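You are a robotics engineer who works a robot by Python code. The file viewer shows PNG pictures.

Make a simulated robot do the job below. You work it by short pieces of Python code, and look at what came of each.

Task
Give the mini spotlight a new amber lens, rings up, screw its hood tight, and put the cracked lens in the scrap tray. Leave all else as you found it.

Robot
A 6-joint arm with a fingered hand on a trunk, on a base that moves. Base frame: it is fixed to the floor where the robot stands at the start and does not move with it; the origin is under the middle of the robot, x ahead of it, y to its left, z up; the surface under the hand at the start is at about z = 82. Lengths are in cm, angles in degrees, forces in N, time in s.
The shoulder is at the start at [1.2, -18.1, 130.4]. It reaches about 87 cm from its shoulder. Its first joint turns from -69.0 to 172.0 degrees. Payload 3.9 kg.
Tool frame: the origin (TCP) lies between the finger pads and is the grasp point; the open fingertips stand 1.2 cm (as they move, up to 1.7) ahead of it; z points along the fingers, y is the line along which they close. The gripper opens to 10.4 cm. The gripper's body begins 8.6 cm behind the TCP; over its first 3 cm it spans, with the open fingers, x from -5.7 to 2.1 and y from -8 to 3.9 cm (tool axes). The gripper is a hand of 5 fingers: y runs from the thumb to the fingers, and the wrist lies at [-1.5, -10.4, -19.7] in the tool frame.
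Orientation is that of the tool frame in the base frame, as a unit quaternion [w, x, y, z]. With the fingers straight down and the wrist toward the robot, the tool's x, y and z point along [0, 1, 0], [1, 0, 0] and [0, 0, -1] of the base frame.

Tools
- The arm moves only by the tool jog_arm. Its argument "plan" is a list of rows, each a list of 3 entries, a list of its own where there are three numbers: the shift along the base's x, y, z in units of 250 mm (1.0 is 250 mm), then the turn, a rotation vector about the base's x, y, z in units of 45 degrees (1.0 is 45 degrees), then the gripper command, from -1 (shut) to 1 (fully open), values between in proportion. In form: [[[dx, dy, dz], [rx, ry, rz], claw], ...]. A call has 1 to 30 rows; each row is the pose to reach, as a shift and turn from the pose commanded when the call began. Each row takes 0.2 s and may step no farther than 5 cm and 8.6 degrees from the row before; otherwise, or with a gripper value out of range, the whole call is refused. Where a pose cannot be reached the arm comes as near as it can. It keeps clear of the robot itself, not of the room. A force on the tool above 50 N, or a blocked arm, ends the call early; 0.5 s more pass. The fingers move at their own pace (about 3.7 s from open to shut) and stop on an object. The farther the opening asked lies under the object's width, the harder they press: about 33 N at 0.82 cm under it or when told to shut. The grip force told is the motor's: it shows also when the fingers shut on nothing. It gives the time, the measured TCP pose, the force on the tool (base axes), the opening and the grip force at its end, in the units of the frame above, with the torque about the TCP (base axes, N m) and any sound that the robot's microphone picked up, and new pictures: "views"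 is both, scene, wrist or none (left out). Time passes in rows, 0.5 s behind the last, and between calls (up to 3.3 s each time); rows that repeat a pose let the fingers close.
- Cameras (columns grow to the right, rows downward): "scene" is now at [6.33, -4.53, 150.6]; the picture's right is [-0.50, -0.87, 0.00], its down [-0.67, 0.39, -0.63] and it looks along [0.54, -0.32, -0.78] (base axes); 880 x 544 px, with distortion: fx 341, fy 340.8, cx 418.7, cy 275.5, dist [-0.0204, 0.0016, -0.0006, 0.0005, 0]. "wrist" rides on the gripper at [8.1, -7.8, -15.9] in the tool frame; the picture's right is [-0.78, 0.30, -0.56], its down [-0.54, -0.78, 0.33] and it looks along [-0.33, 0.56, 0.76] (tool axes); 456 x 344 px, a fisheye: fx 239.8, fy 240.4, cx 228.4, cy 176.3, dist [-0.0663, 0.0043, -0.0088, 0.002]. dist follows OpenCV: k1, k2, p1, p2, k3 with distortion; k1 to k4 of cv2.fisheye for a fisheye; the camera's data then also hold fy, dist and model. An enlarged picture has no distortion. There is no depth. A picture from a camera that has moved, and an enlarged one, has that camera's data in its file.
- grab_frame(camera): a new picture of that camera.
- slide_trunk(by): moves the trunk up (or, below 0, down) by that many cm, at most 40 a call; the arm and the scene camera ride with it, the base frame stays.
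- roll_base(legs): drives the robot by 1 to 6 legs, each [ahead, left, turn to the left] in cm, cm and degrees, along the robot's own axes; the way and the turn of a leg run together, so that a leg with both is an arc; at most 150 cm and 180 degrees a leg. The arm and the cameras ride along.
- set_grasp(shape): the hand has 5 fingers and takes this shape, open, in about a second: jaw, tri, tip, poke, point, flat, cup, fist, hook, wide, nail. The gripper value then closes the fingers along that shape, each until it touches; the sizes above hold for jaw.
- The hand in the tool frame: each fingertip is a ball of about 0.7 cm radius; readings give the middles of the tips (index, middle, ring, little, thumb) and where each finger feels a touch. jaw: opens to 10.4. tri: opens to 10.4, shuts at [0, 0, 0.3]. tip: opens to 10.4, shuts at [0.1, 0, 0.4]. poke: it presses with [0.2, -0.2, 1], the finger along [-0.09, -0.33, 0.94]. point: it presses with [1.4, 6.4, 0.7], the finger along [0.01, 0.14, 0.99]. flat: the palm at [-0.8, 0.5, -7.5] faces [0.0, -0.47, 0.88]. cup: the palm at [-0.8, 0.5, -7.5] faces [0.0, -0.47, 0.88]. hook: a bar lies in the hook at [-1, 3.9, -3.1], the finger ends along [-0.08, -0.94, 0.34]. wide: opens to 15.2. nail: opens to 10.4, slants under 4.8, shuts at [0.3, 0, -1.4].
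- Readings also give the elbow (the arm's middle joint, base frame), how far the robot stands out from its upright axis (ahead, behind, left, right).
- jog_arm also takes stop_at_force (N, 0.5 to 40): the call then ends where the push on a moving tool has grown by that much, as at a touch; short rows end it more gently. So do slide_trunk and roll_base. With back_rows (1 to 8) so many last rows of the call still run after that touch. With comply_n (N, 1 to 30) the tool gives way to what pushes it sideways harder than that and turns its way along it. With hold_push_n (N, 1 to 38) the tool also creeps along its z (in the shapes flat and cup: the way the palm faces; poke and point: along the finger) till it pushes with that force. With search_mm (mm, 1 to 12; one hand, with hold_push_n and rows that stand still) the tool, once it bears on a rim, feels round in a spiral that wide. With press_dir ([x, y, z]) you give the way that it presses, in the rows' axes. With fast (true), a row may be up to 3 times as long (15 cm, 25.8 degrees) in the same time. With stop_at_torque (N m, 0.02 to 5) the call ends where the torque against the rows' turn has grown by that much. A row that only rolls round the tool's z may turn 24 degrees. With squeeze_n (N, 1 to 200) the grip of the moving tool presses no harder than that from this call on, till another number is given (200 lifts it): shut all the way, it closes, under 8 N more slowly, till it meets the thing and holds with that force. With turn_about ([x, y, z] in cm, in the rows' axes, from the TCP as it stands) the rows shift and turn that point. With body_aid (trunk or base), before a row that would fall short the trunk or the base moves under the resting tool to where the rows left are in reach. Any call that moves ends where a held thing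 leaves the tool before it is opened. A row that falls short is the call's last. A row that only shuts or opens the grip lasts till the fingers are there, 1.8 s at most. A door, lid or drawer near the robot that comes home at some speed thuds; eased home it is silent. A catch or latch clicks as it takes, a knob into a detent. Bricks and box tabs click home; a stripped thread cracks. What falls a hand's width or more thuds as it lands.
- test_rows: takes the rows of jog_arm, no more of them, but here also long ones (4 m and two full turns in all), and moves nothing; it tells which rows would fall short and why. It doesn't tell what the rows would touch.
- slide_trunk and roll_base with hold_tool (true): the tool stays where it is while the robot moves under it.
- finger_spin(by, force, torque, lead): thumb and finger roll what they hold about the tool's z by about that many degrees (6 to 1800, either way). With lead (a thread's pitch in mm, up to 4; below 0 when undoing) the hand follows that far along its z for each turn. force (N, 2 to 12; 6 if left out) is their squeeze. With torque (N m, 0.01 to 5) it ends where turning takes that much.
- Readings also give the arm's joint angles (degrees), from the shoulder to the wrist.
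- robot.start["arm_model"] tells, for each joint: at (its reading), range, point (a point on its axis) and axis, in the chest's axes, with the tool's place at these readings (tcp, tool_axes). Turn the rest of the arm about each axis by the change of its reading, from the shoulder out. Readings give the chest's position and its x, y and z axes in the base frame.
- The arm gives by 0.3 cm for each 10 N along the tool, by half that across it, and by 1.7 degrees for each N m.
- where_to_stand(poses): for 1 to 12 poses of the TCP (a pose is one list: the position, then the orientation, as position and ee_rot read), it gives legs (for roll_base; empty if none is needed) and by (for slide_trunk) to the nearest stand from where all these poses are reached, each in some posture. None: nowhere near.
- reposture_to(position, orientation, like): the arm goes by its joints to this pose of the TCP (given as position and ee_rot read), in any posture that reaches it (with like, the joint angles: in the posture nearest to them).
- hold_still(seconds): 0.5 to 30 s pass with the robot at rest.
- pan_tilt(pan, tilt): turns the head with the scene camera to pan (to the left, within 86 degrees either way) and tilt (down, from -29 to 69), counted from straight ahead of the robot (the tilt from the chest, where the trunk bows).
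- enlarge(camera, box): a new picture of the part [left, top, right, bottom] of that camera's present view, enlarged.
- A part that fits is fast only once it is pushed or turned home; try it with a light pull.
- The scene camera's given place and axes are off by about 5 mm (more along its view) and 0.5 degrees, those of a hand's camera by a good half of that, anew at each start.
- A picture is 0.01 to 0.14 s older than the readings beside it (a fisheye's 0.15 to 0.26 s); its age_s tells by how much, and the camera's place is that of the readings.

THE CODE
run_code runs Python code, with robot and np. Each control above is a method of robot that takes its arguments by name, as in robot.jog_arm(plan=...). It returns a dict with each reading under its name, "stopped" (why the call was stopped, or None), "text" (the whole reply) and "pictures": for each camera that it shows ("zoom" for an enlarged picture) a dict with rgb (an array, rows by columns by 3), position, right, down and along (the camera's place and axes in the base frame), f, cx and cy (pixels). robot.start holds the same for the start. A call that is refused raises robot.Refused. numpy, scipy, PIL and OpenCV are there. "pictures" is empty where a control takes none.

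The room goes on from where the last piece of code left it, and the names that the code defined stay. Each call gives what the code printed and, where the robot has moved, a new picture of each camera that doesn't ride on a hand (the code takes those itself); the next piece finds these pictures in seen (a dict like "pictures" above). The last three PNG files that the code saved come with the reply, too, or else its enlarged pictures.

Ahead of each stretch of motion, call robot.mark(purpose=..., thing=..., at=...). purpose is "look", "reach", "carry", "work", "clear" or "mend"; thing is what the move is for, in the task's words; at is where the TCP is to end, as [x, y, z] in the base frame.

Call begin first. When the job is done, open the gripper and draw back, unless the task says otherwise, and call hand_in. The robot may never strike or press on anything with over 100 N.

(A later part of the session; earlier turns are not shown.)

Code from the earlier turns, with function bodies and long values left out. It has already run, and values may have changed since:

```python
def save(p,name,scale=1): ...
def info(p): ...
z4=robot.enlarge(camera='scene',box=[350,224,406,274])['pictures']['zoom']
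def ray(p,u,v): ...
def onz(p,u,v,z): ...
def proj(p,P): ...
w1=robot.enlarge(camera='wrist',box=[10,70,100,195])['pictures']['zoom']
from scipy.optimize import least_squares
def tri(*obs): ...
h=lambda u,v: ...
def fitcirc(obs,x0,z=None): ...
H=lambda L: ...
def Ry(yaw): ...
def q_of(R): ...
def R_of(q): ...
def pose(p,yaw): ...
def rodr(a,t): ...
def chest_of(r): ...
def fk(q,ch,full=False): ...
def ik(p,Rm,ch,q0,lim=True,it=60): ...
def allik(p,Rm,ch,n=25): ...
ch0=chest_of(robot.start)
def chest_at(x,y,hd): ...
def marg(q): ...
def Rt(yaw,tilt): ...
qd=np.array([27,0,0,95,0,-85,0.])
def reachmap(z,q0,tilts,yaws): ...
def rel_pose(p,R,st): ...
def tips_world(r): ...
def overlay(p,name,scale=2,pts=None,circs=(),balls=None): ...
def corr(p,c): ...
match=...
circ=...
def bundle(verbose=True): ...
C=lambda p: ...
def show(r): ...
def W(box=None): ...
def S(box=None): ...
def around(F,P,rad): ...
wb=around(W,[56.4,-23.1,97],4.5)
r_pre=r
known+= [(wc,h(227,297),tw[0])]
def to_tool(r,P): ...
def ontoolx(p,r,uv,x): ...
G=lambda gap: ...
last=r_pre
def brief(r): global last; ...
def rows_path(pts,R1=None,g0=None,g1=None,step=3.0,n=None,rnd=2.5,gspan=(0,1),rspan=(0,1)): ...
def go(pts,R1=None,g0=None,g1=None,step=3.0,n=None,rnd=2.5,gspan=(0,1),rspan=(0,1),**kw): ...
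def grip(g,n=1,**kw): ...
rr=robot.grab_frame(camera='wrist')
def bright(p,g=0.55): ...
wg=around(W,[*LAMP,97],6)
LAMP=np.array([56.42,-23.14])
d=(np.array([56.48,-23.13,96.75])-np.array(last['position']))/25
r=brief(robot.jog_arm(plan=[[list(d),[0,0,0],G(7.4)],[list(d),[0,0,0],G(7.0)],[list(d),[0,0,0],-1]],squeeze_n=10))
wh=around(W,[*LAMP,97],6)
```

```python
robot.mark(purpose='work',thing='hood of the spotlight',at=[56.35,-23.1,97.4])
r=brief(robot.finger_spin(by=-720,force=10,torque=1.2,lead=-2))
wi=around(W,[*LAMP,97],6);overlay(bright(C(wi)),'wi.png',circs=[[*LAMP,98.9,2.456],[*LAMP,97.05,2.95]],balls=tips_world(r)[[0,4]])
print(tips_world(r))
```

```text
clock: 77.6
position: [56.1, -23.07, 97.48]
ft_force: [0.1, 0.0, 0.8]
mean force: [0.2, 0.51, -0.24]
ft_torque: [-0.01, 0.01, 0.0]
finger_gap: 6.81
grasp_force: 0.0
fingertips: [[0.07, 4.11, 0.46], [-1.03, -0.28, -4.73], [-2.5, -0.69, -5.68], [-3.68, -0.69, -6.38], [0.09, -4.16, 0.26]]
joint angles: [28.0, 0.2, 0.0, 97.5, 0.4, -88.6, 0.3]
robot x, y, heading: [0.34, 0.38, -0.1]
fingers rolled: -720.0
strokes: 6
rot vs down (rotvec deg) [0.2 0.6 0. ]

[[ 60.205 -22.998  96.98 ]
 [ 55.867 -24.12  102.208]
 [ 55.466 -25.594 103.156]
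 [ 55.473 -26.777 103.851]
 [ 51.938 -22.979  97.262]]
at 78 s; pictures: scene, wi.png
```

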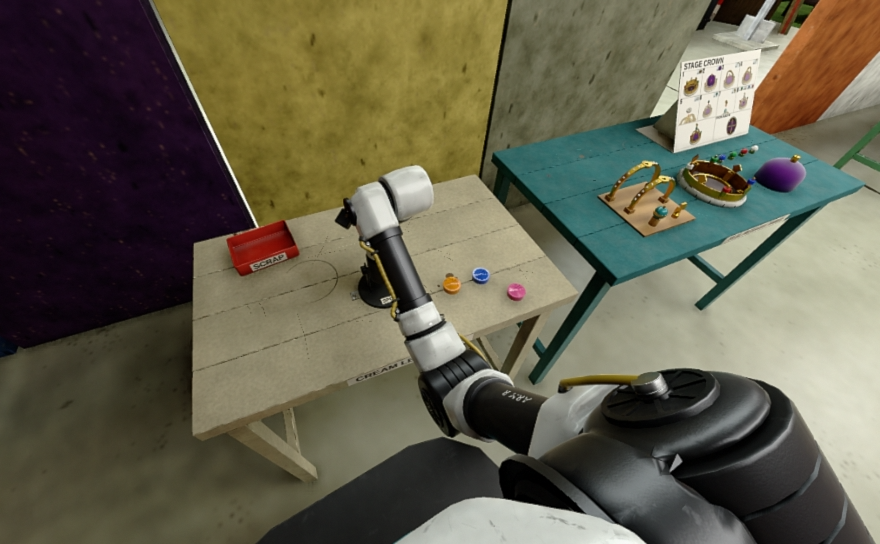

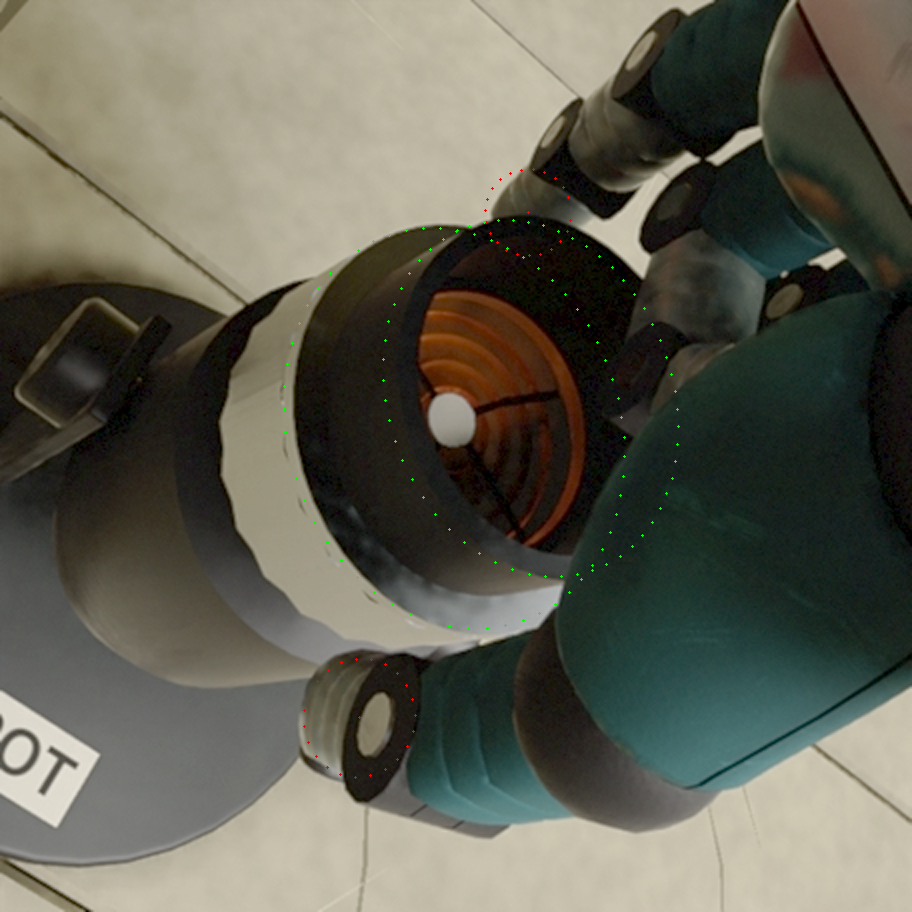

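```python
def shifted(p,uv,P):
    # shift the camera so that pixel uv looks at known point P
    pc=C(p);d=ray(pc,*uv);e=np.array(P)-pc['position'];pc['position']=pc['position']+(e-d*(e@d));print('shift',e-d*(e@d));return pc
WS=np.array([56.478,-23.075,96.767])
def fitz(pc,pts,c,rad,z0):
    f=lambda z:[np.hypot(*(onz(pc,*uv,z[0])[:2]-c))-rad for uv in pts]
    s=least_squares(f,[z0]);return s.x,np.abs(s.fun).max()
pg=shifted(wg,h(462.5,413),WS);pi_=shifted(wi,h(451.5,420),WS)
c=np.array([56.407,-23.16])
print(fitz(pg,H([(296,410),(440,232),(360,255),(312,320),(320,515),(375,585),(440,620)]),c,2.95,97))
print(fitz(pi_,H([(294,410),(440,224),(360,249),(311,316),(318,515),(375,592),(440,627)]),c,2.95,97))
print(fitz(pg,H([(445,294),(510,320),(560,380),(578,440),(560,510)]),c,1.9,96.8),fitz(pi_,H([(450,290),(515,314),(567,378),(585,440),(566,512)]),c,1.9,96.8))
print(fitz(pg,H([(226,430),(232,380),(243,530),(272,577),(310,612),(268,320)]),c,2.968,94.7),fitz(pi_,H([(220,440),(230,375),(237,535),(266,577),(305,616),(268,313)]),c,2.968,94.7))
sa=around(S,[*LAMP,95],5);save(bright(sa),'sa.png')
```

```text
shift [-0.022  0.053 -0.037]
shift [ 0.051 -0.012  0.031]
(array([96.967]), np.float64(0.04225922387391634))
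(array([97.366]), np.float64(0.04676072488006566))
(array([96.959]), np.float64(0.10906225519675772)) (array([97.388]), np.float64(0.0615304091706399))
(array([94.603]), np.float64(0.03681957406880976)) (array([94.963]), np.float64(0.032391909903747074))
at 78 s; pictures: sa.png
```

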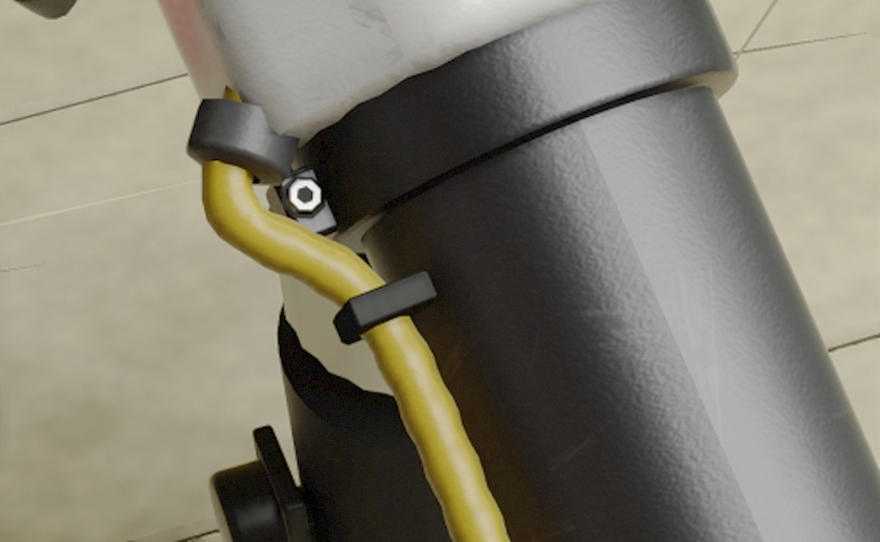

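```python
robot.mark(purpose='work',thing='hood of the spotlight',at=[56.35,-23.1,97.6])
d=(np.array([56.35,-23.11,97.05])-np.array(last['position']))/25
rv=list(np.degrees((Ry(0)*R_of(last['ee_rot']).inv()).as_rotvec())/45)
r=brief(robot.jog_arm(plan=[[list(d),rv,G(6.8)],[list(d),rv,G(6.8)],[list(d),rv,-1]],squeeze_n=10))
r=brief(robot.jog_arm(plan=[[[0,0,k/25],[0,0,0],-1] for k in (0.15,0.3,0.45)],stop_at_force=4))
wi2=around(W,[*LAMP,97],6);overlay(bright(C(wi2)),'wi.png',circs=[[*LAMP,98.9,2.456],[*LAMP,97.05,2.95]],balls=tips_world(r)[[0,4]])
```

```text
clock: 79.5
position: [56.32, -23.1, 97.19]
ft_force: [0.8, 0.6, 2.4]
mean force: [-0.51, 0.53, 3.51]
ft_torque: [-0.01, 0.01, 0.03]
finger_gap: 5.2
grasp_force: 10.2
fingertips: [[-0.07, 3.17, 0.35], [-0.96, -0.32, -5.33], [-2.48, -0.71, -5.99], [-3.6, -0.75, -6.56], [-0.06, -3.58, 0.32]]
touch: [[0.01, 2.66, 0.41], -, -, -, [0.06, -3.14, 0.34]]
joint angles: [27.9, 0.1, 0.0, 97.1, 0.1, -87.4, 0.1]
joints allow a turn about the tool's z of: [110.0, -100.0]
robot x, y, heading: [0.34, 0.38, -0.1]
rot vs down (rotvec deg) [ 0.   0.  -0.1]

clock: 80.5
position: [56.21, -22.98, 97.24]
ft_force: [0.4, 0.4, -3.1]
ft_torque: [-0.05, -0.1, 0.02]
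finger_gap: 5.14
grasp_force: 10.2
fingertips: [[0.02, 3.2, 0.33], [-0.87, -0.16, -5.94], [-2.51, -0.53, -6.53], [-3.64, -0.54, -7.01], [-0.06, -3.58, 0.32]]
touch: [[-0.02, 2.71, 0.43], -, -, -, [-0.04, -2.98, 0.33]]
joint angles: [27.9, 0.1, 0.0, 97.3, 0.0, -87.9, 0.1]
joints allow a turn about the tool's z of: [110.0, -100.0]
robot x, y, heading: [0.34, 0.38, -0.1]
rot vs down (rotvec deg) [ 0.2  0.3 -0.1]
at 80 s; pictures: scene, wi.png
```

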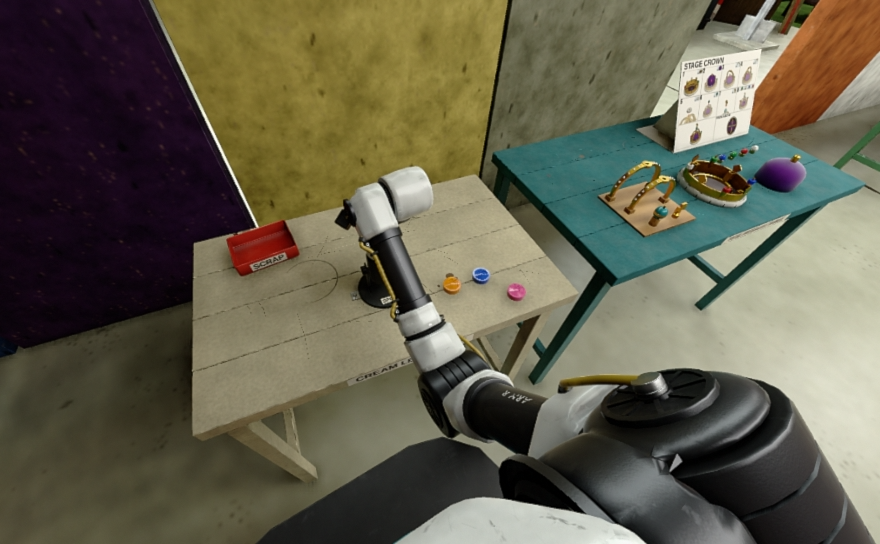

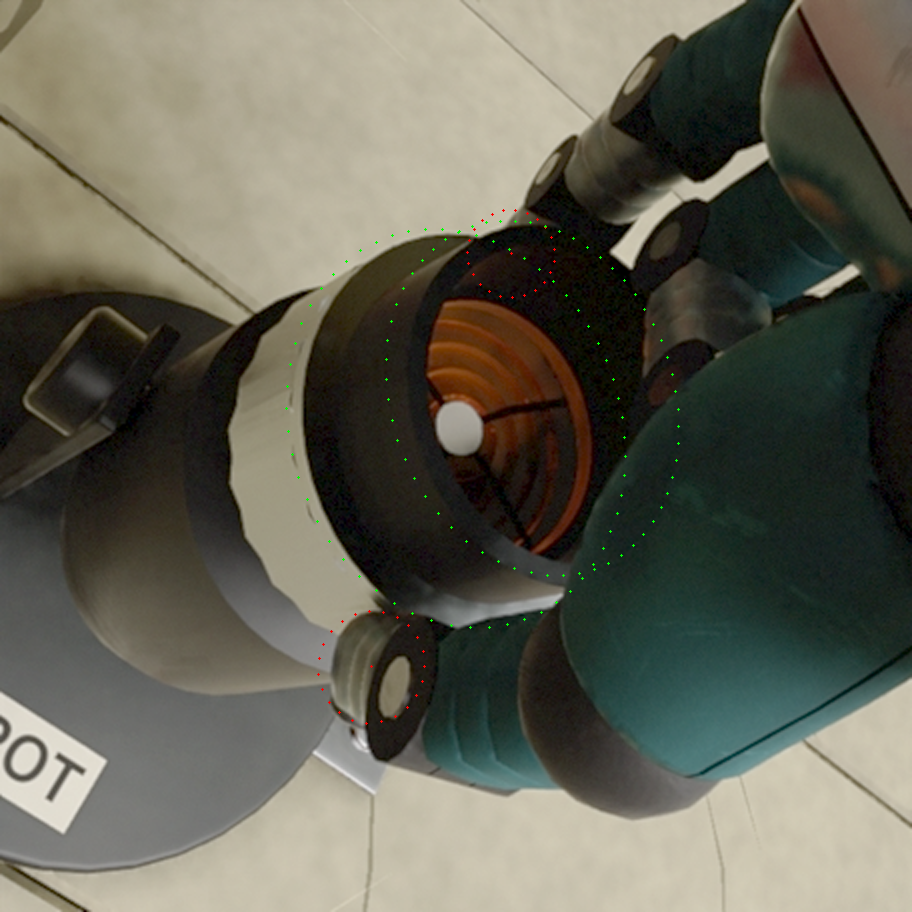

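```python
robot.mark(purpose='work',thing='hood of the spotlight',at=[56.3,-23.1,97.7])
r=brief(robot.finger_spin(by=-600,force=10,lead=-1.8))
wi=around(W,[*LAMP,97],6);overlay(bright(C(wi)),'wi.png',circs=[[*LAMP,98.9,2.456],[*LAMP,97.05,2.95]],balls=tips_world(r)[[0,4]])
print(tips_world(r))
```

```text
clock: 116.3
position: [56.15, -22.89, 98.08]
ft_force: [-0.2, -0.3, 1.1]
ft_torque: [0.0, 0.02, 0.01]
finger_gap: 5.21
grasp_force: 10.4
fingertips: [[0.12, 3.22, 0.37], [-0.87, -0.14, -5.79], [-2.51, -0.53, -6.53], [-3.68, -0.53, -6.98], [-0.06, -3.58, 0.32]]
touch: [[-0.03, 2.74, 0.37], -, -, -, [0.12, -2.96, 0.32]]
joint angles: [45.1, 13.2, 0.0, 73.3, 49.9, -108.4, -68.2]
robot x, y, heading: [0.34, 0.38, -0.1]
fingers rolled: -380.0
strokes: 4
stopped: it has come off its thread and is still held
rot vs down (rotvec deg) [-0.2 -0.7 79.9]

[[ 56.6   -19.697  97.731]
 [ 56.921 -23.21  103.877]
 [ 58.46  -23.885 104.63 ]
 [ 59.607 -24.093 105.091]
 [ 55.585 -26.423  97.736]]
at 116 s; pictures: scene, wi.png
```

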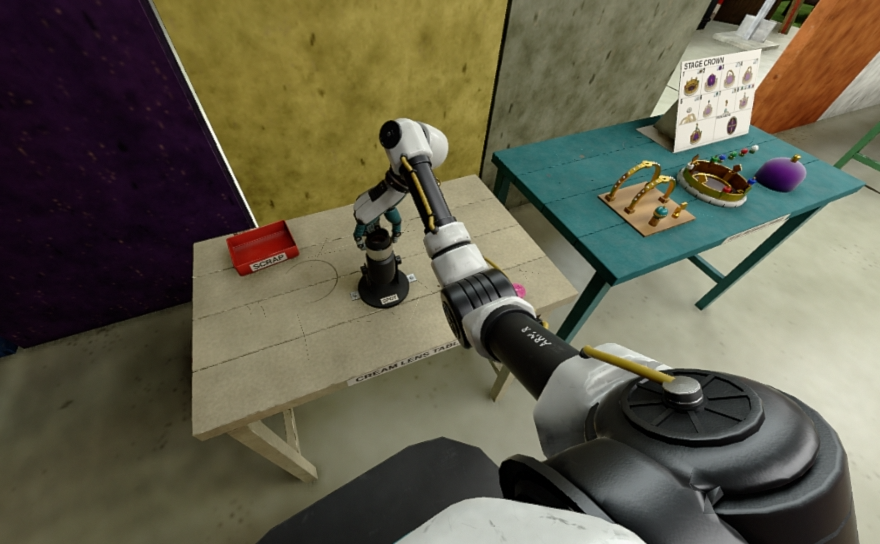

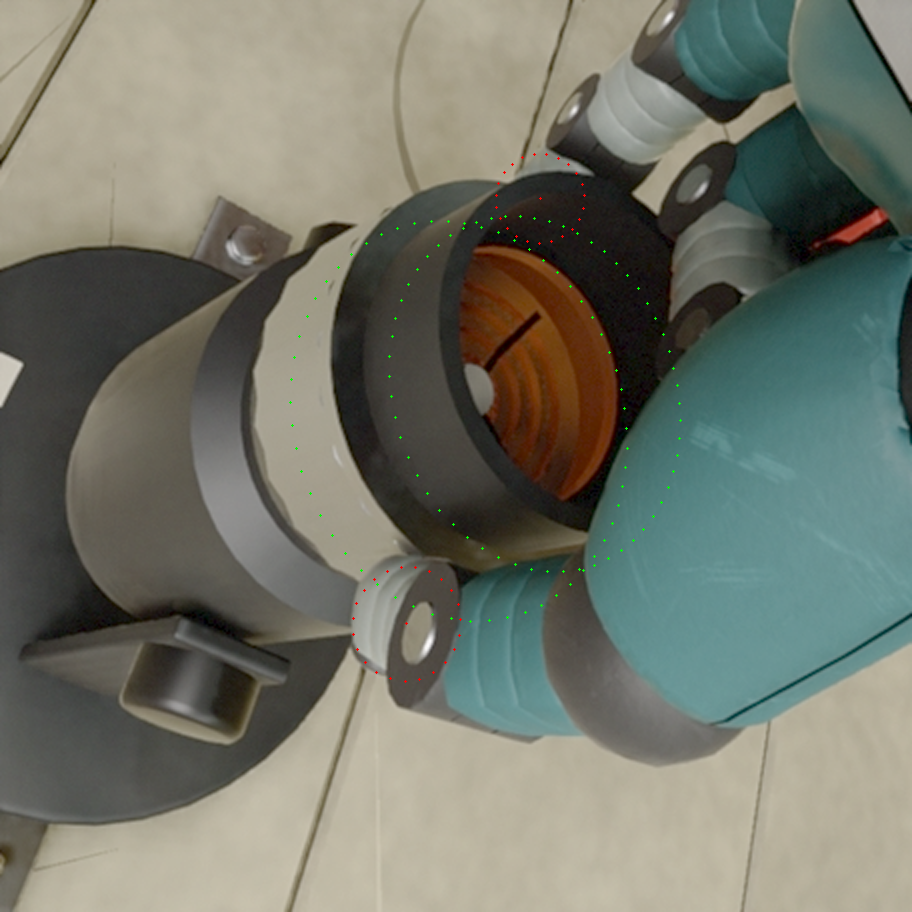

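```python
r_off=r
sb=around(S,[*LAMP,97],6);overlay(bright(C(sb)),'sb.png',1,circs=[[*LAMP,98.9,2.456],[*LAMP,97.05,2.95]],balls=tips_world(r)[[0,4]])
wj=W();save(wj,'wj.png',2)
wk=around(W,[54,-23.14,82],11);overlay(bright(C(wk),.8),'wk.png',pts=[tri(*[(C(p),*uv) for p,uv in m[0]])[0] for m in match[:10]])
```

```text
at 116 s; pictures: sb.png, wj.png, wk.png
```

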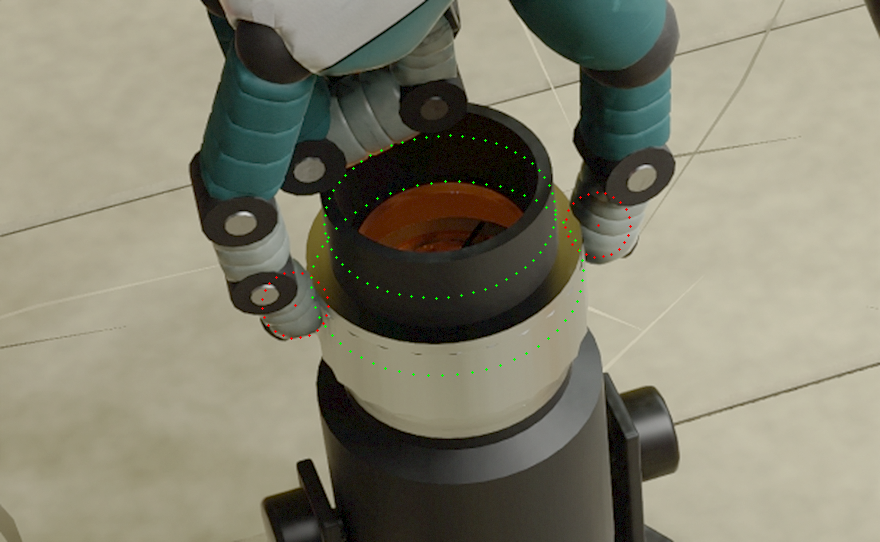

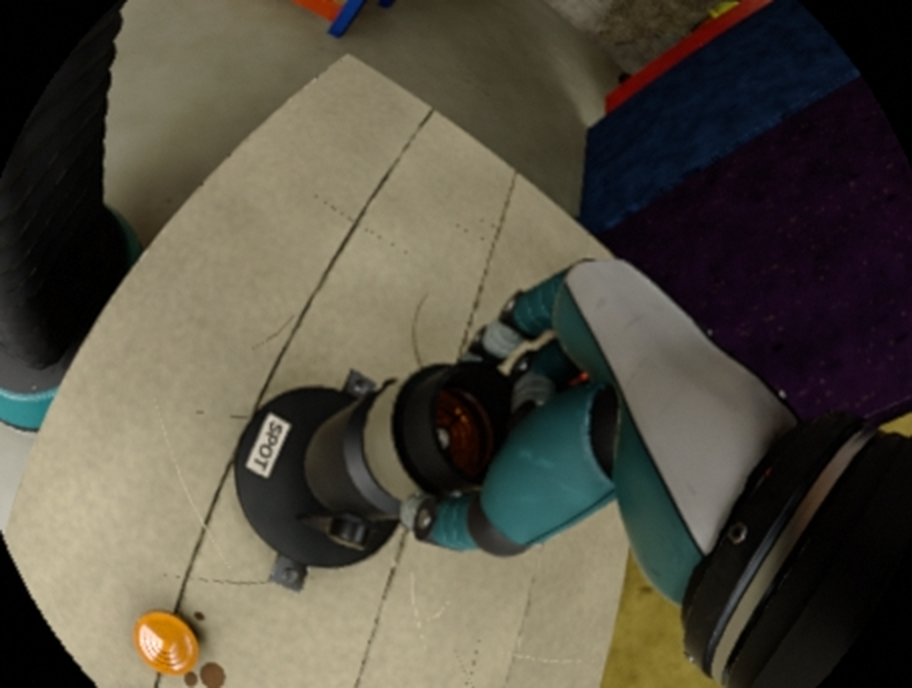

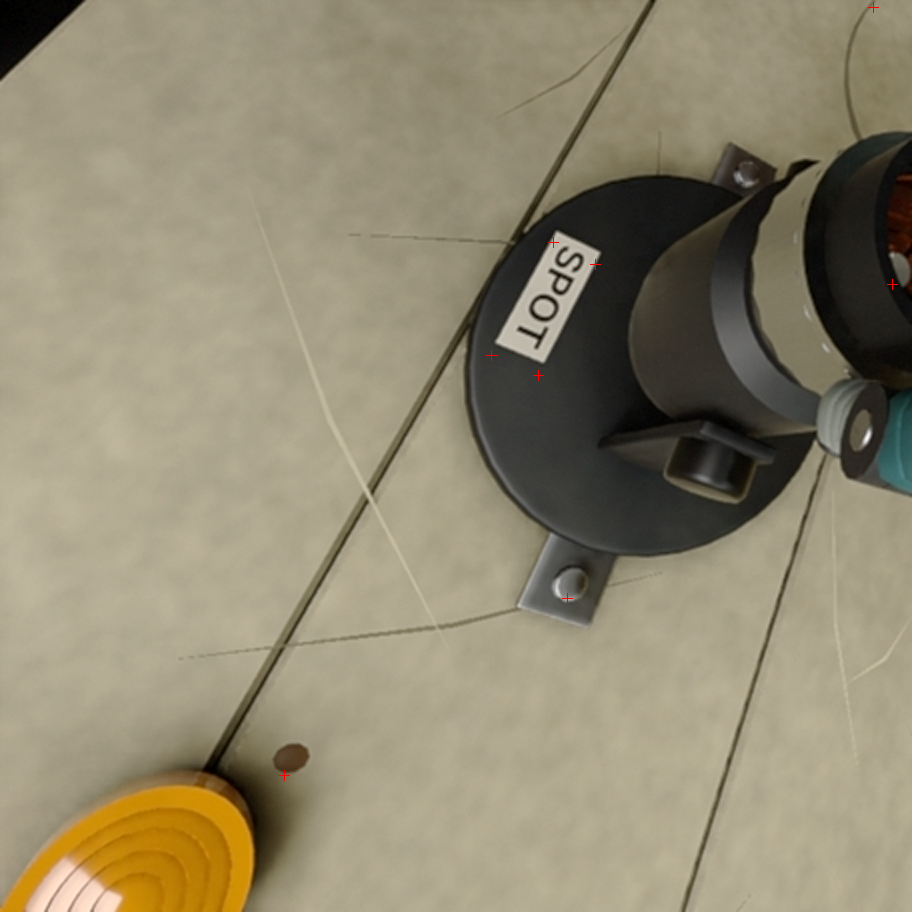

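```python
match[1][0].append((wk,h(291,758)));match[2][0].append((wk,h(571,584)))
match[6][0].append((wk,h(601,253)));match[7][0].append((wk,h(544,363)));match[8][0].append((wk,h(495,343)));match[9][0].append((wk,h(557,231)))
tw=tips_world(r_off)
known+=[(sb,(296,306),tw[0]),(sb,(603,230),tw[4])]
bundle(False)
print(tri(*[(C(p),*uv) for p,uv in match[3][0]]))
print('held hood top',fitcirc([(C(sb),[(435,263),(553,180),(520,122),(470,104),(350,232),(520,233)]),(C(wi),H([(440,310),(560,171),(480,205),(640,200),(465,425),(525,505),(580,530)]))],[56,-23,100,2.45]))
print('held ring top',fitcirc([(C(sb),[(307,250),(435,343),(584,245),(345,312),(540,309),(560,188)]),(C(wi),H([(332,350),(480,180),(400,203),(348,270),(357,465),(420,548)]))],[56,-23,98,2.95]))
HS=np.array([55.0,-5.5])
for yaw in (0,15,30,45):
    rows=rows_path([[56.15,-22.95,102],[*HS,101],[*HS,85]],Ry(yaw),None,-1,rspan=(0.03,0.75),rnd=1.5)
    print(yaw,len(rows),robot.test_rows(plan=rows)['text'])
    print(ik(np.array([*HS,84]),Ry(yaw).as_matrix(),ch0,qd),ik(np.array([58,-8,84]),Ry(yaw).as_matrix(),ch0,qd),ik(np.array([58,-40,84]),Ry(yaw).as_matrix(),ch0,qd))
```

```text
cal {'s': array([-0.039, -0.296,  0.037,  0.19 , -0.091, -0.302]), 'w': array([-0.094,  0.286, -0.228, -0.108,  0.085,  0.274])} table 81.9063170947935 0.10367983009949892 cost 28.021106490625108 255
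hoodtop [ 56.202 -22.992  99.152   2.45 ] [0.055 0.038 0.074 0.018]
ringtop [ 56.204 -23.002  97.305   2.946] [0.054 0.038 0.082 0.02 ]
amber [ 47.623 -37.743  83.477   2.217] [0.047 0.044 0.101 0.018]
(array([ 56.274, -22.908,  97.033]), [0.014, 0.033, 0.057, 0.072])
held hood top (array([ 56.115, -23.002, 100.294,   2.398]), np.float64(0.07384586243897084))
held ring top (array([ 56.148, -22.997,  98.414,   2.922]), np.float64(0.07161553768827833))
0 23 would fall short: row 11, 12, 13, 14, 15, 16, 17, 18, 19, 20, 21, 22, 23 (row 11: the arm would meet the robot's body; short by 0.5 cm and 1.0 degrees; the last pose is in reach with the trunk moved by -25.0 cm; with body_aid the robot looks for a place from which the rows are in reach)
fingertips at the last pose, as now bent (base frame): [[58.2, -5.4, 84.6], [54.8, -6.4, 90.8], [54.5, -8.0, 91.5], [54.5, -9.2, 92.0], [51.4, -5.5, 84.7]]
(array([ 19.307, -23.   ,   0.   ,  76.362, -26.193, -59.47 ,   6.293]), np.float64(0.6702675358966509)) (array([ 24.627, -18.711,   0.   ,  70.579, -21.419, -58.902,   7.15 ]), np.float64(0.007309886862305562)) (array([ 28.703,  20.878,   0.   ,  65.175,  24.462, -58.281, -10.131]), np.float64(0.0001301846055656431))
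15 19 would fall short: row 10, 11, 12, 13, 14, 15, 16, 17, 18, 19 (row 10: the arm would meet the robot's body; short by 1.8 cm and 4.0 degrees; no clear posture reaches the last pose from here; it does with the base 7.1 cm ahead and 7.1 to the left; it does with the tool turned by [8.0, 13.0, 0.0] degrees about the base axes; with body_aid the robot looks for a place from which the rows are in reach)
fingertips at the last pose, as now bent (base frame): [[58.1, -4.6, 84.6], [55.1, -6.4, 90.8], [55.2, -8.0, 91.5], [55.5, -9.2, 92.0], [51.5, -6.4, 84.7]]
(array([ 20.273, -20.398,   0.   ,  78.993, -11.936, -63.186, -12.317]), np.float64(0.003402590558812379)) (array([ 25.585, -15.587,   0.   ,  72.737,  -7.188, -62.073, -11.633]), np.float64(0.005301012730297347)) (array([ 32.185,  23.529,   0.   ,  60.352,  37.679, -61.279, -30.404]), np.float64(0.0034840132188651966))
30 19 would fall short: row 10, 11, 12, 13, 14, 15, 16, 17, 18, 19 (row 10: the arm would meet the robot's body; short by 0.4 cm and 1.0 degrees; another posture of the arm reaches the last pose; with body_aid the robot looks for a place from which the rows are in reach)
fingertips at the last pose, as now bent (base frame): [[57.7, -3.8, 84.6], [55.3, -6.4, 90.8], [55.8, -7.9, 91.5], [56.4, -8.9, 92.0], [51.9, -7.3, 84.7]]
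(array([ 22.44 , -16.696,   0.   ,  79.2  ,   1.193, -68.584, -28.368]), np.float64(0.004145962196579663)) (array([ 27.865, -12.113,   0.   ,  72.203,   5.936, -66.84 , -28.299]), np.float64(0.005355400386103154)) (array([ 38.791,  24.968,   0.   ,  50.195,  47.406, -66.217, -51.417]), np.float64(0.0013050190221102866))
45 19 would fall short: row 11, 12, 13, 14, 15, 16, 17, 18, 19 (row 11: the arm would meet the robot's body; short by 0.6 cm and 1.0 degrees; another posture of the arm reaches the last pose; with body_aid the robot looks for a place from which the rows are in reach)
fingertips at the last pose, as now bent (base frame): [[57.2, -3.2, 84.6], [55.5, -6.3, 90.8], [56.4, -7.6, 91.5], [57.3, -8.5, 92.0], [52.5, -8.1, 84.7]]
(array([ 25.745, -13.129,   0.   ,  76.731,  12.53 , -74.539, -42.639]), np.float64(0.00017443525935381828)) (array([ 31.486,  -8.89 ,   0.   ,  68.619,  17.15 , -72.206, -43.517]), np.float64(0.0003074048904638589)) (array([ 56.612,  24.598,   0.   ,  19.68 ,  50.802, -68.047, -79.601]), np.float64(0.028083115122964013))
at 116 s; pictures: scene
```

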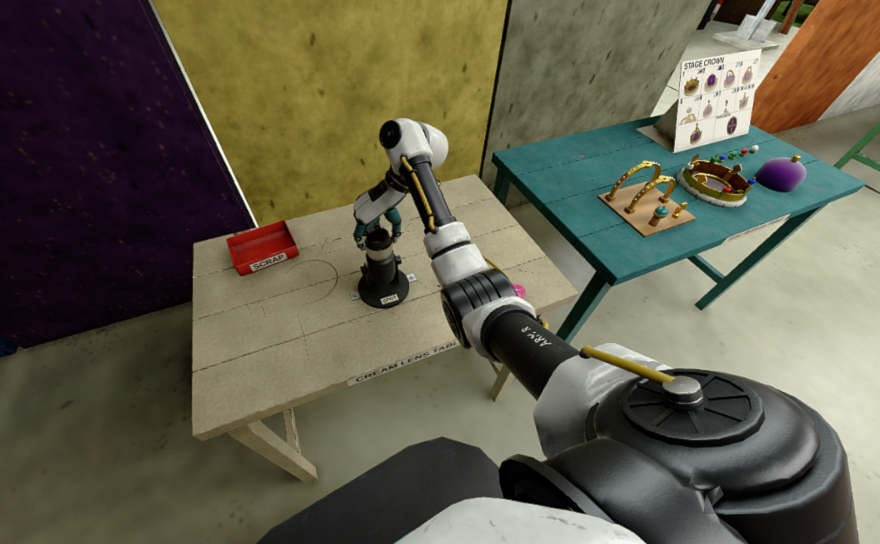

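```python
LAMP=np.array([56.2,-23.0]);HS=np.array([43.8,-26.0])
robot.mark(purpose='carry',thing='hood of the spotlight',at=[*HS,84.0])
r=go([[56.2,-22.9,101.8],[45.5,-25.6,101.0],[*HS,95],[*HS,85.2]],Ry(60),None,-1,step=2.4,rspan=(0.1,0.8),rnd=1.6)
sc=around(S,[*LAMP,96],4.5);overlay(bright(C(sc)),'sc.png',1,circs=[[*LAMP,97.0,2.217]])
sd_=around(S,[*HS,85],6);overlay(bright(C(sd_)),'sd.png',1,circs=[[*HS,81.9,2.95]])
wl=W();save(wl,'wl.png',2)
```

```text
clock: 120.4
position: [43.85, -25.77, 85.16]
ft_force: [1.1, 0.5, 0.1]
ft_torque: [0.01, -0.01, -0.01]
finger_gap: 5.09
grasp_force: 10.1
fingertips: [[0.02, 3.17, 0.43], [-0.87, -0.14, -5.79], [-2.51, -0.53, -6.53], [-3.68, -0.53, -6.98], [0.04, -3.48, 0.33]]
touch: [[-0.13, 2.83, 0.41], -, -, -, [-0.04, -3.02, 0.33]]
joint angles: [9.3, 23.4, 0.0, 100.7, 54.4, -86.3, -51.7]
joints allow a turn about the tool's z of: [70.0, -40.0]
robot x, y, heading: [0.34, 0.38, -0.1]
rot vs down (rotvec deg) [ 0.3 -0.1 60.2]
at 120 s; pictures: scene, sc.png, sd.png, wl.png
```

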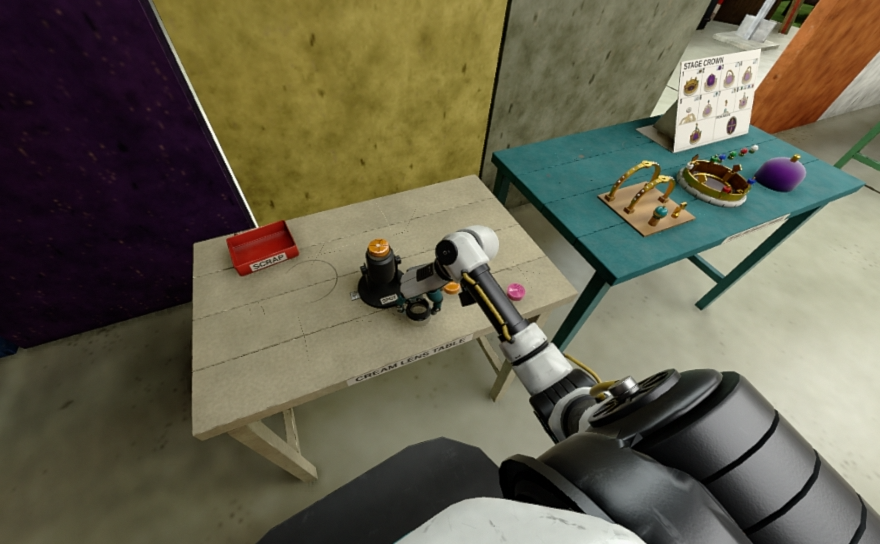

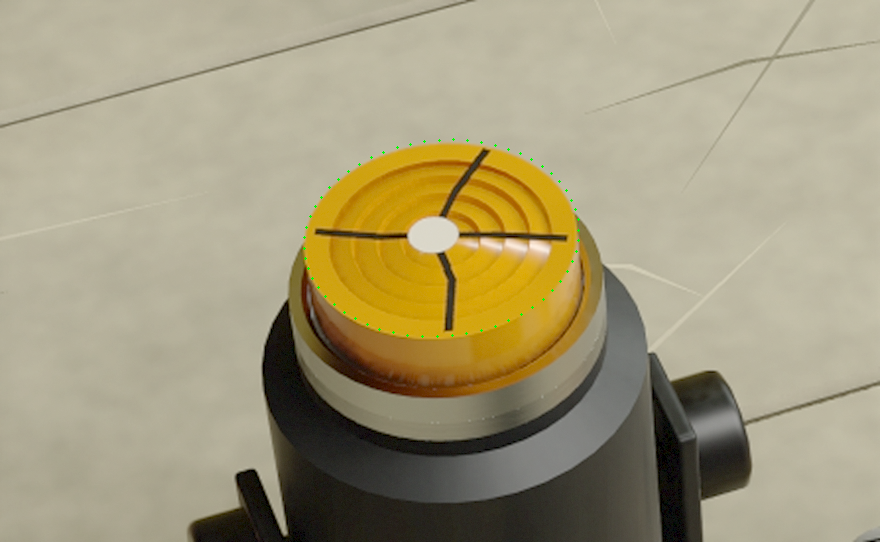

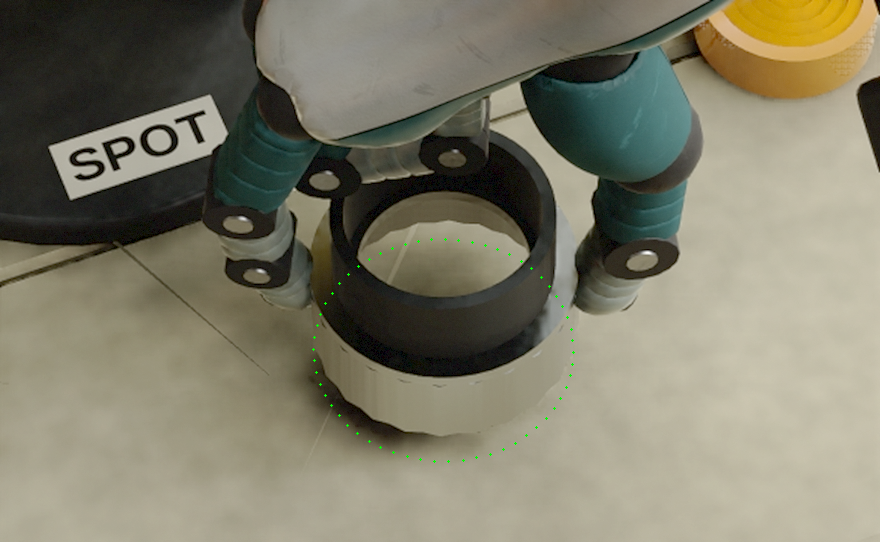

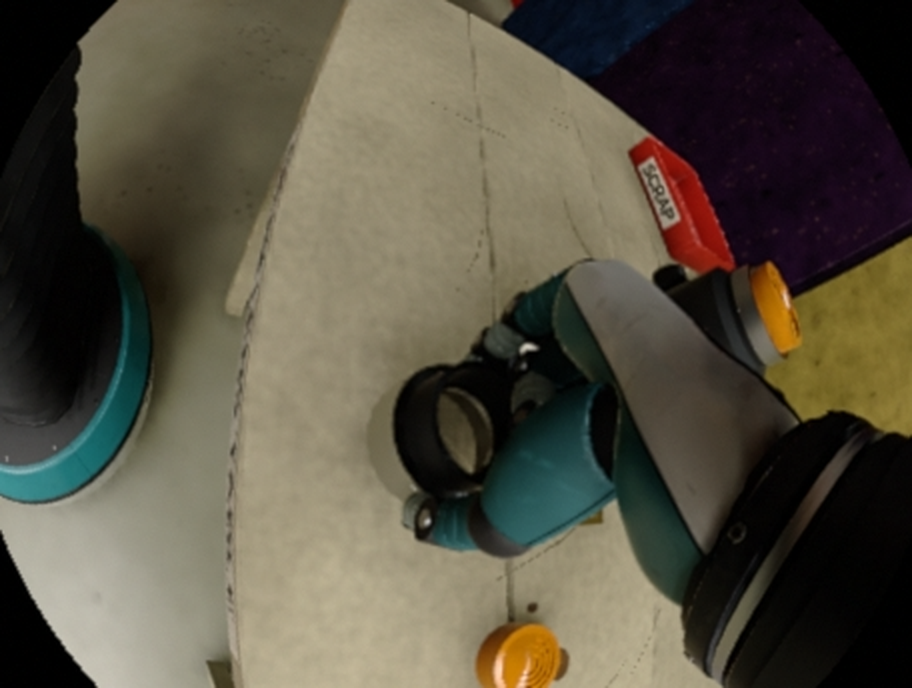

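```python
wm=W([345,118,415,195]);overlay(bright(C(wm),.7),'wm.png',circs=[[*LAMP,97.0,2.217]])
r=brief(robot.jog_arm(plan=[[[0,0,-k/25],[0,0,0],-1] for k in (0.4,0.7,0.95,1.15,1.3,1.45,1.6,1.75)],stop_at_force=2))
r_hoodset=r
print('neck top outer',fitcirc([(C(sc),[(289,290),(300,340),(360,385),(445,398),(540,378),(590,335),(605,285),(590,235)])],[56,-23,95.7,2.55],z=95.7))
```

```text
clock: 122.3
position: [43.6, -25.92, 83.96]
ft_force: [0.1, 1.0, 0.1]
ft_torque: [0.02, 0.02, -0.01]
finger_gap: 5.15
grasp_force: 10.2
fingertips: [[0.02, 3.17, 0.43], [-0.87, -0.14, -5.79], [-2.51, -0.53, -6.53], [-3.68, -0.53, -6.98], [-0.06, -3.43, 0.35]]
touch: [[-0.07, 2.82, 0.44], -, -, -, [-0.13, -3.03, 0.33]]
joint angles: [9.0, 22.8, 0.0, 99.0, 53.9, -85.0, -53.3]
joints allow a turn about the tool's z of: [70.0, -50.0]
robot x, y, heading: [0.34, 0.38, -0.1]
stopped in row 7: the force on the tool changed by as much as was asked; the commanded pose now lies on the row's line, as far along as the tool got
rot vs down (rotvec deg) [ 0.3 -0.1 60.2]

neck top outer (array([ 56.348, -23.065,  95.7  ,   2.59 ]), np.float64(0.07548923193019297))
at 122 s; pictures: scene, wm.png
```

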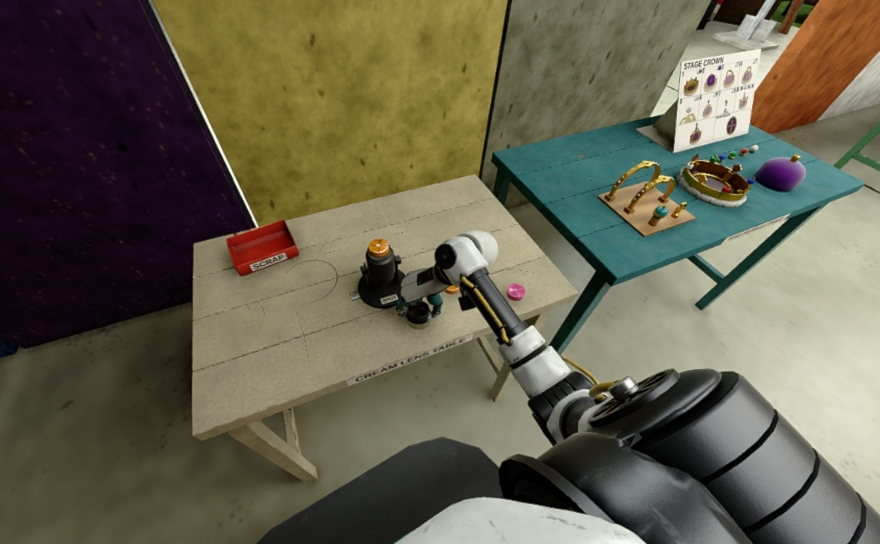

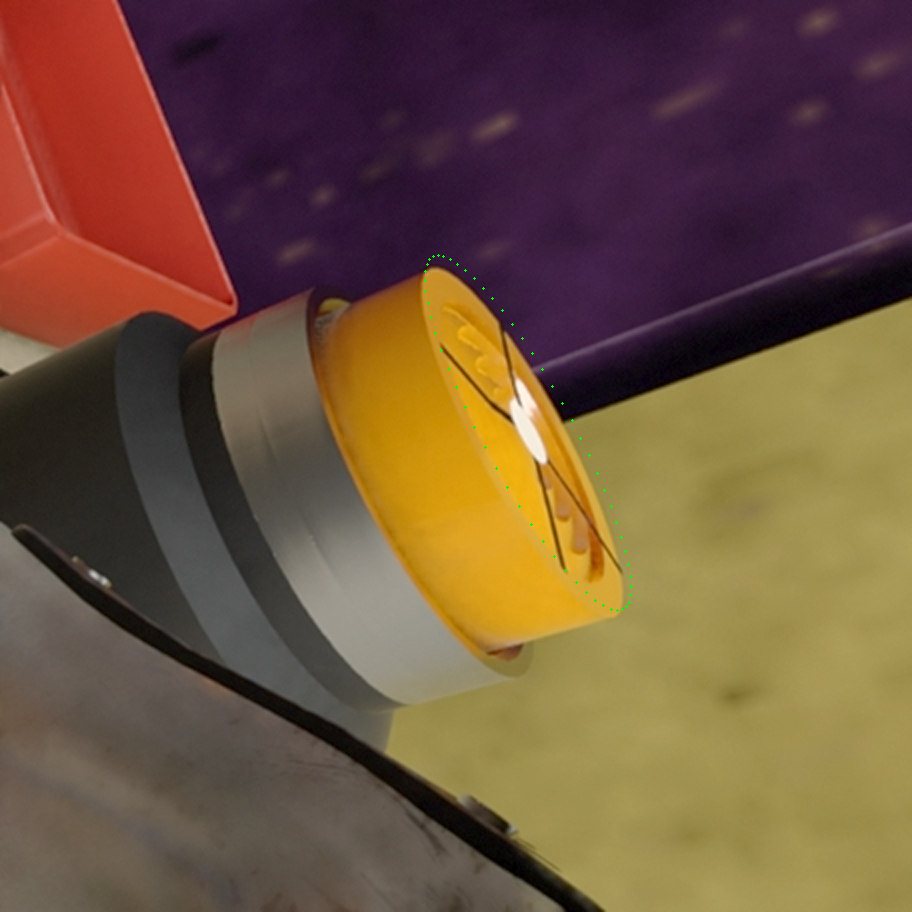

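```python
print('neck top',fitcirc([(C(sc),[(289,290),(300,340),(360,385),(445,398),(540,378),(590,335),(605,285),(590,235)]),(C(wm),H([(307,320),(320,400),(355,490),(410,590),(470,654),(515,675),(322,287)]))],[56,-23,95.7,2.55]))
print('lens top',fitcirc([(C(sc),[(305,240),(445,143),(578,237),(440,338),(345,172),(540,170),(345,309),(540,308)]),(C(wm),H([(421,290),(440,380),(490,480),(550,570),(612,612),(432,267),(500,320),(565,422),(612,530)]))],[56,-23,97,2.2]))
robot.mark(purpose='clear',thing='hood of the spotlight',at=[43.6,-25.9,84.0])
r=grip(G(7.4))
se=around(S,[*HS,84],6);overlay(bright(C(se)),'se.png',1)
robot.mark(purpose='reach',thing='cracked lens',at=[56.27,-22.88,97.0])
r=go([[43.6,-25.9,94],[47.5,-25,101],[56.27,-22.88,101],[56.27,-22.88,97.6]],Ry(60),G(7.4),G(6.4),step=2.8,gspan=(0.4,0.6),rnd=2.5)
sc2=around(S,[*LAMP,96],5.5);overlay(bright(C(sc2)),'sc.png',1,circs=[[*LAMP,96.95,2.217]],balls=tips_world(r)[[0,4]])
wi=around(W,[*LAMP,97],6);overlay(bright(C(wi),.7),'wi.png',circs=[[*LAMP,96.95,2.217]],balls=tips_world(r)[[0,4]])
print(tips_world(r))
```

```text
neck top (array([ 56.207, -23.051,  95.903,   2.571]), np.float64(0.14650674562847454))
lens top (array([ 56.229, -23.041,  96.921,   2.233]), np.float64(0.10481035589604426))
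clock: 124.5
position: [43.86, -25.97, 83.93]
ft_force: [-0.2, -0.6, 0.9]
mean force: [-0.13, 0.0, 0.21]
ft_torque: [-0.01, -0.02, 0.03]
finger_gap: 7.52
grasp_force: 0.1
fingertips: [[-0.04, 4.42, 0.4], [-0.9, -0.4, -4.78], [-2.48, -0.76, -5.62], [-3.52, -0.8, -6.12], [0.01, -4.5, 0.25]]
touch: [-, [-1.02, 1.97, -2.29], -, -, -]
joint angles: [9.3, 22.7, 0.0, 98.5, 53.9, -85.0, -53.6]
joints allow a turn about the tool's z of: [70.0, -50.0]
robot x, y, heading: [0.34, 0.38, -0.1]
rot vs down (rotvec deg) [ 0.3 -0.1 60.2]

clock: 128.3
position: [56.33, -23.02, 97.65]
ft_force: [0.5, 0.2, 1.2]
ft_torque: [0.04, -0.01, -0.01]
finger_gap: 6.52
grasp_force: 0.1
fingertips: [[0.12, 3.88, 0.44], [-0.93, -0.43, -4.69], [-2.48, -0.76, -5.62], [-3.52, -0.8, -6.12], [-0.04, -4.0, 0.33]]
joint angles: [38.3, 13.2, 0.0, 84.0, 44.3, -100.2, -49.5]
joints allow a turn about the tool's z of: [170.0, -40.0]
robot x, y, heading: [0.34, 0.38, -0.1]
rot vs down (rotvec deg) [-0.3  0.  59.7]

[[ 58.183 -19.611  97.198]
 [ 56.903 -23.837 102.346]
 [ 58.073 -24.899 103.284]
 [ 58.95  -25.455 103.789]
 [ 54.349 -26.496  97.331]]
at 128 s; pictures: scene, se.png, sc.png, wi.png
```

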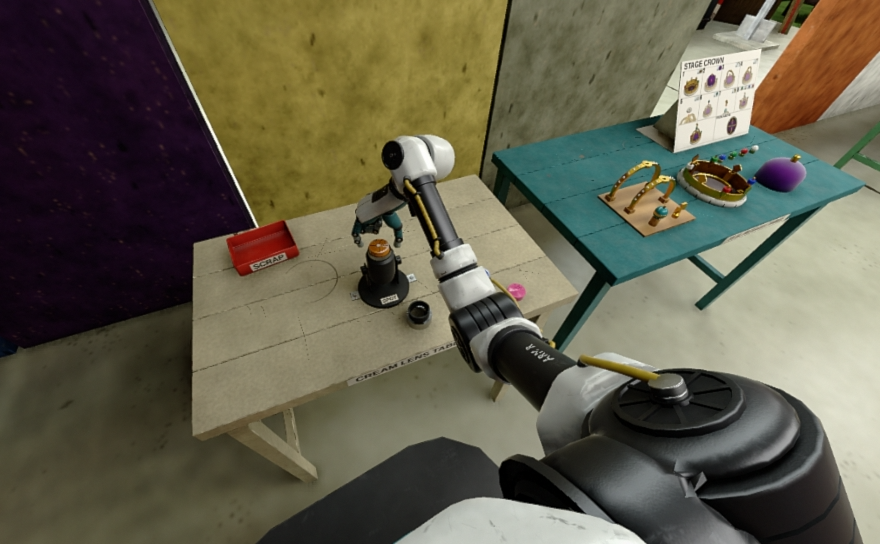

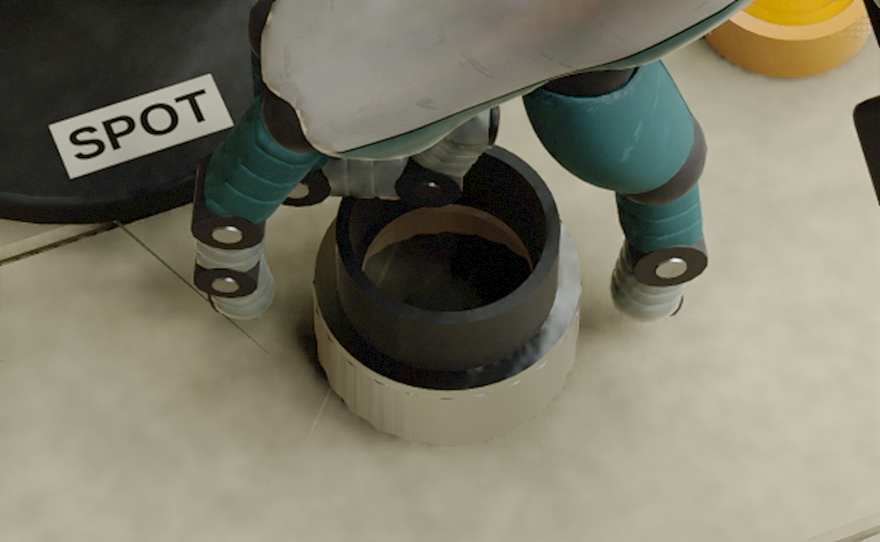

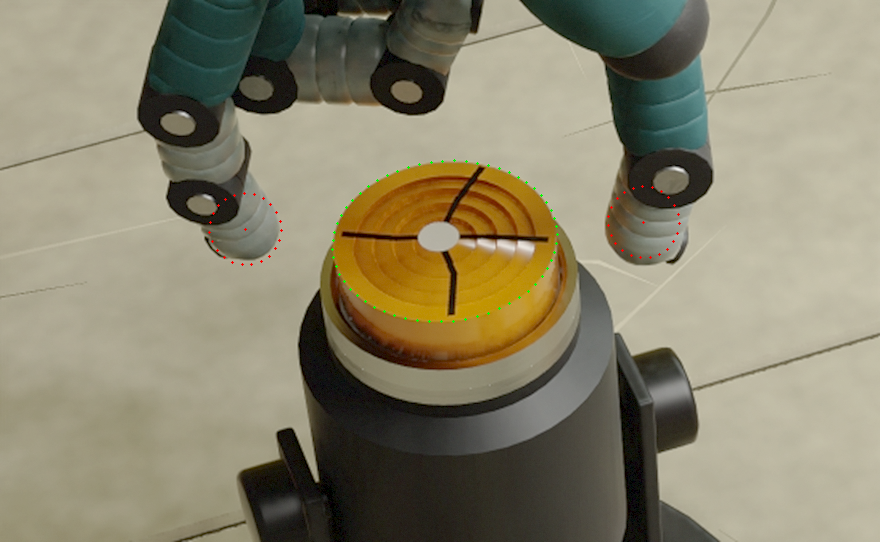

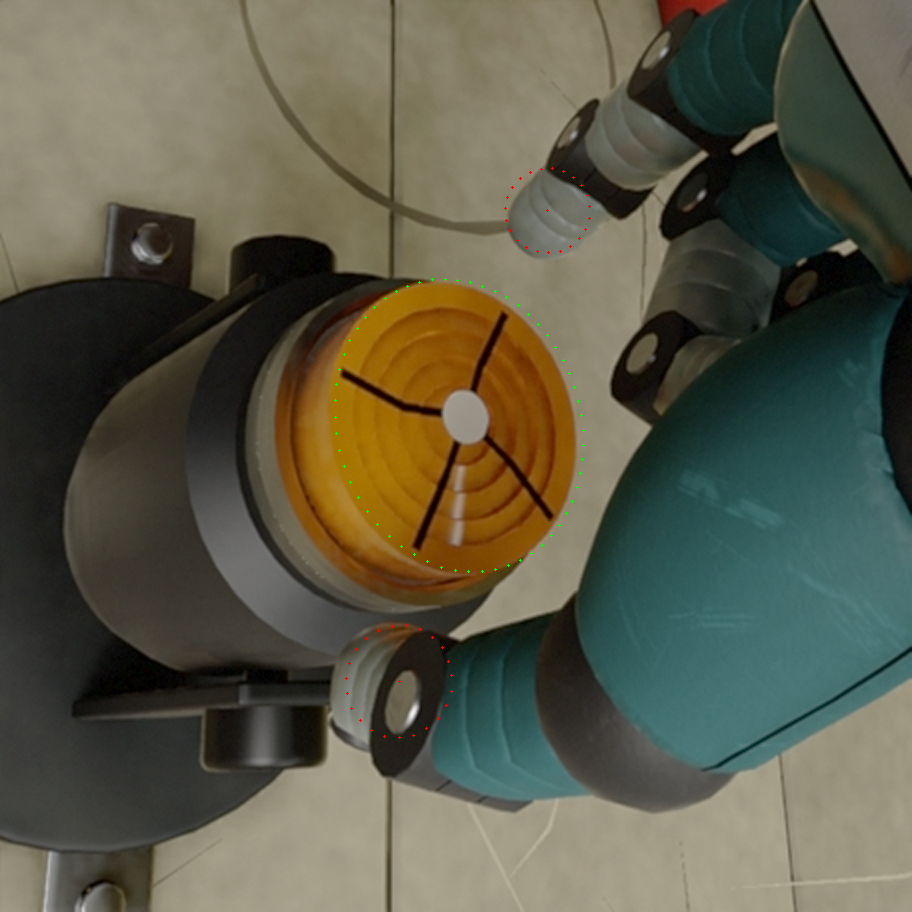

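```python
d=(np.array([56.22,-22.98,97.0])-np.array(last['position']))/25
r=brief(robot.jog_arm(plan=[[list(d*.6),[0,0,0],G(6.2)],[list(d),[0,0,0],G(5.9)],[list(d),[0,0,0],G(5.6)],[list(d),[0,0,0],-1],[list(d),[0,0,0],-1]],squeeze_n=6))
r_lens0=r
wn=around(W,[*LAMP,97],6);overlay(bright(C(wn),.7),'wi.png',circs=[[*LAMP,96.95,2.217]],balls=tips_world(r)[[0,4]])
sc3=around(S,[*LAMP,96],5.5);overlay(bright(C(sc3)),'sc.png',1,circs=[[*LAMP,96.95,2.217]],balls=tips_world(r)[[0,4]])
print(tips_world(r))
```

```text
clock: 130.7
position: [56.17, -22.93, 97.14]
ft_force: [0.3, -0.7, 1.0]
mean force: [0.03, 0.15, 0.41]
ft_torque: [0.05, 0.0, 0.0]
finger_gap: 3.92
grasp_force: 5.8
fingertips: [[0.02, 2.5, 0.45], [-0.89, -0.4, -5.41], [-2.53, -0.73, -6.03], [-3.61, -0.77, -6.68], [0.0, -2.9, 0.31]]
touch: [[-0.01, 2.16, 0.59], -, -, -, [0.01, -2.34, 0.27]]
joint angles: [37.7, 13.1, 0.0, 83.8, 44.2, -99.6, -49.9]
joints allow a turn about the tool's z of: [170.0, -40.0]
robot x, y, heading: [0.34, 0.38, -0.1]
rot vs down (rotvec deg) [-0.3  0.  59.7]

[[ 57.414 -20.763  96.683]
 [ 56.722 -23.698 102.555]
 [ 57.97  -24.806 103.184]
 [ 58.881 -25.382 103.84 ]
 [ 54.709 -25.436  96.838]]
at 131 s; pictures: scene, wi.png, sc.png
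```

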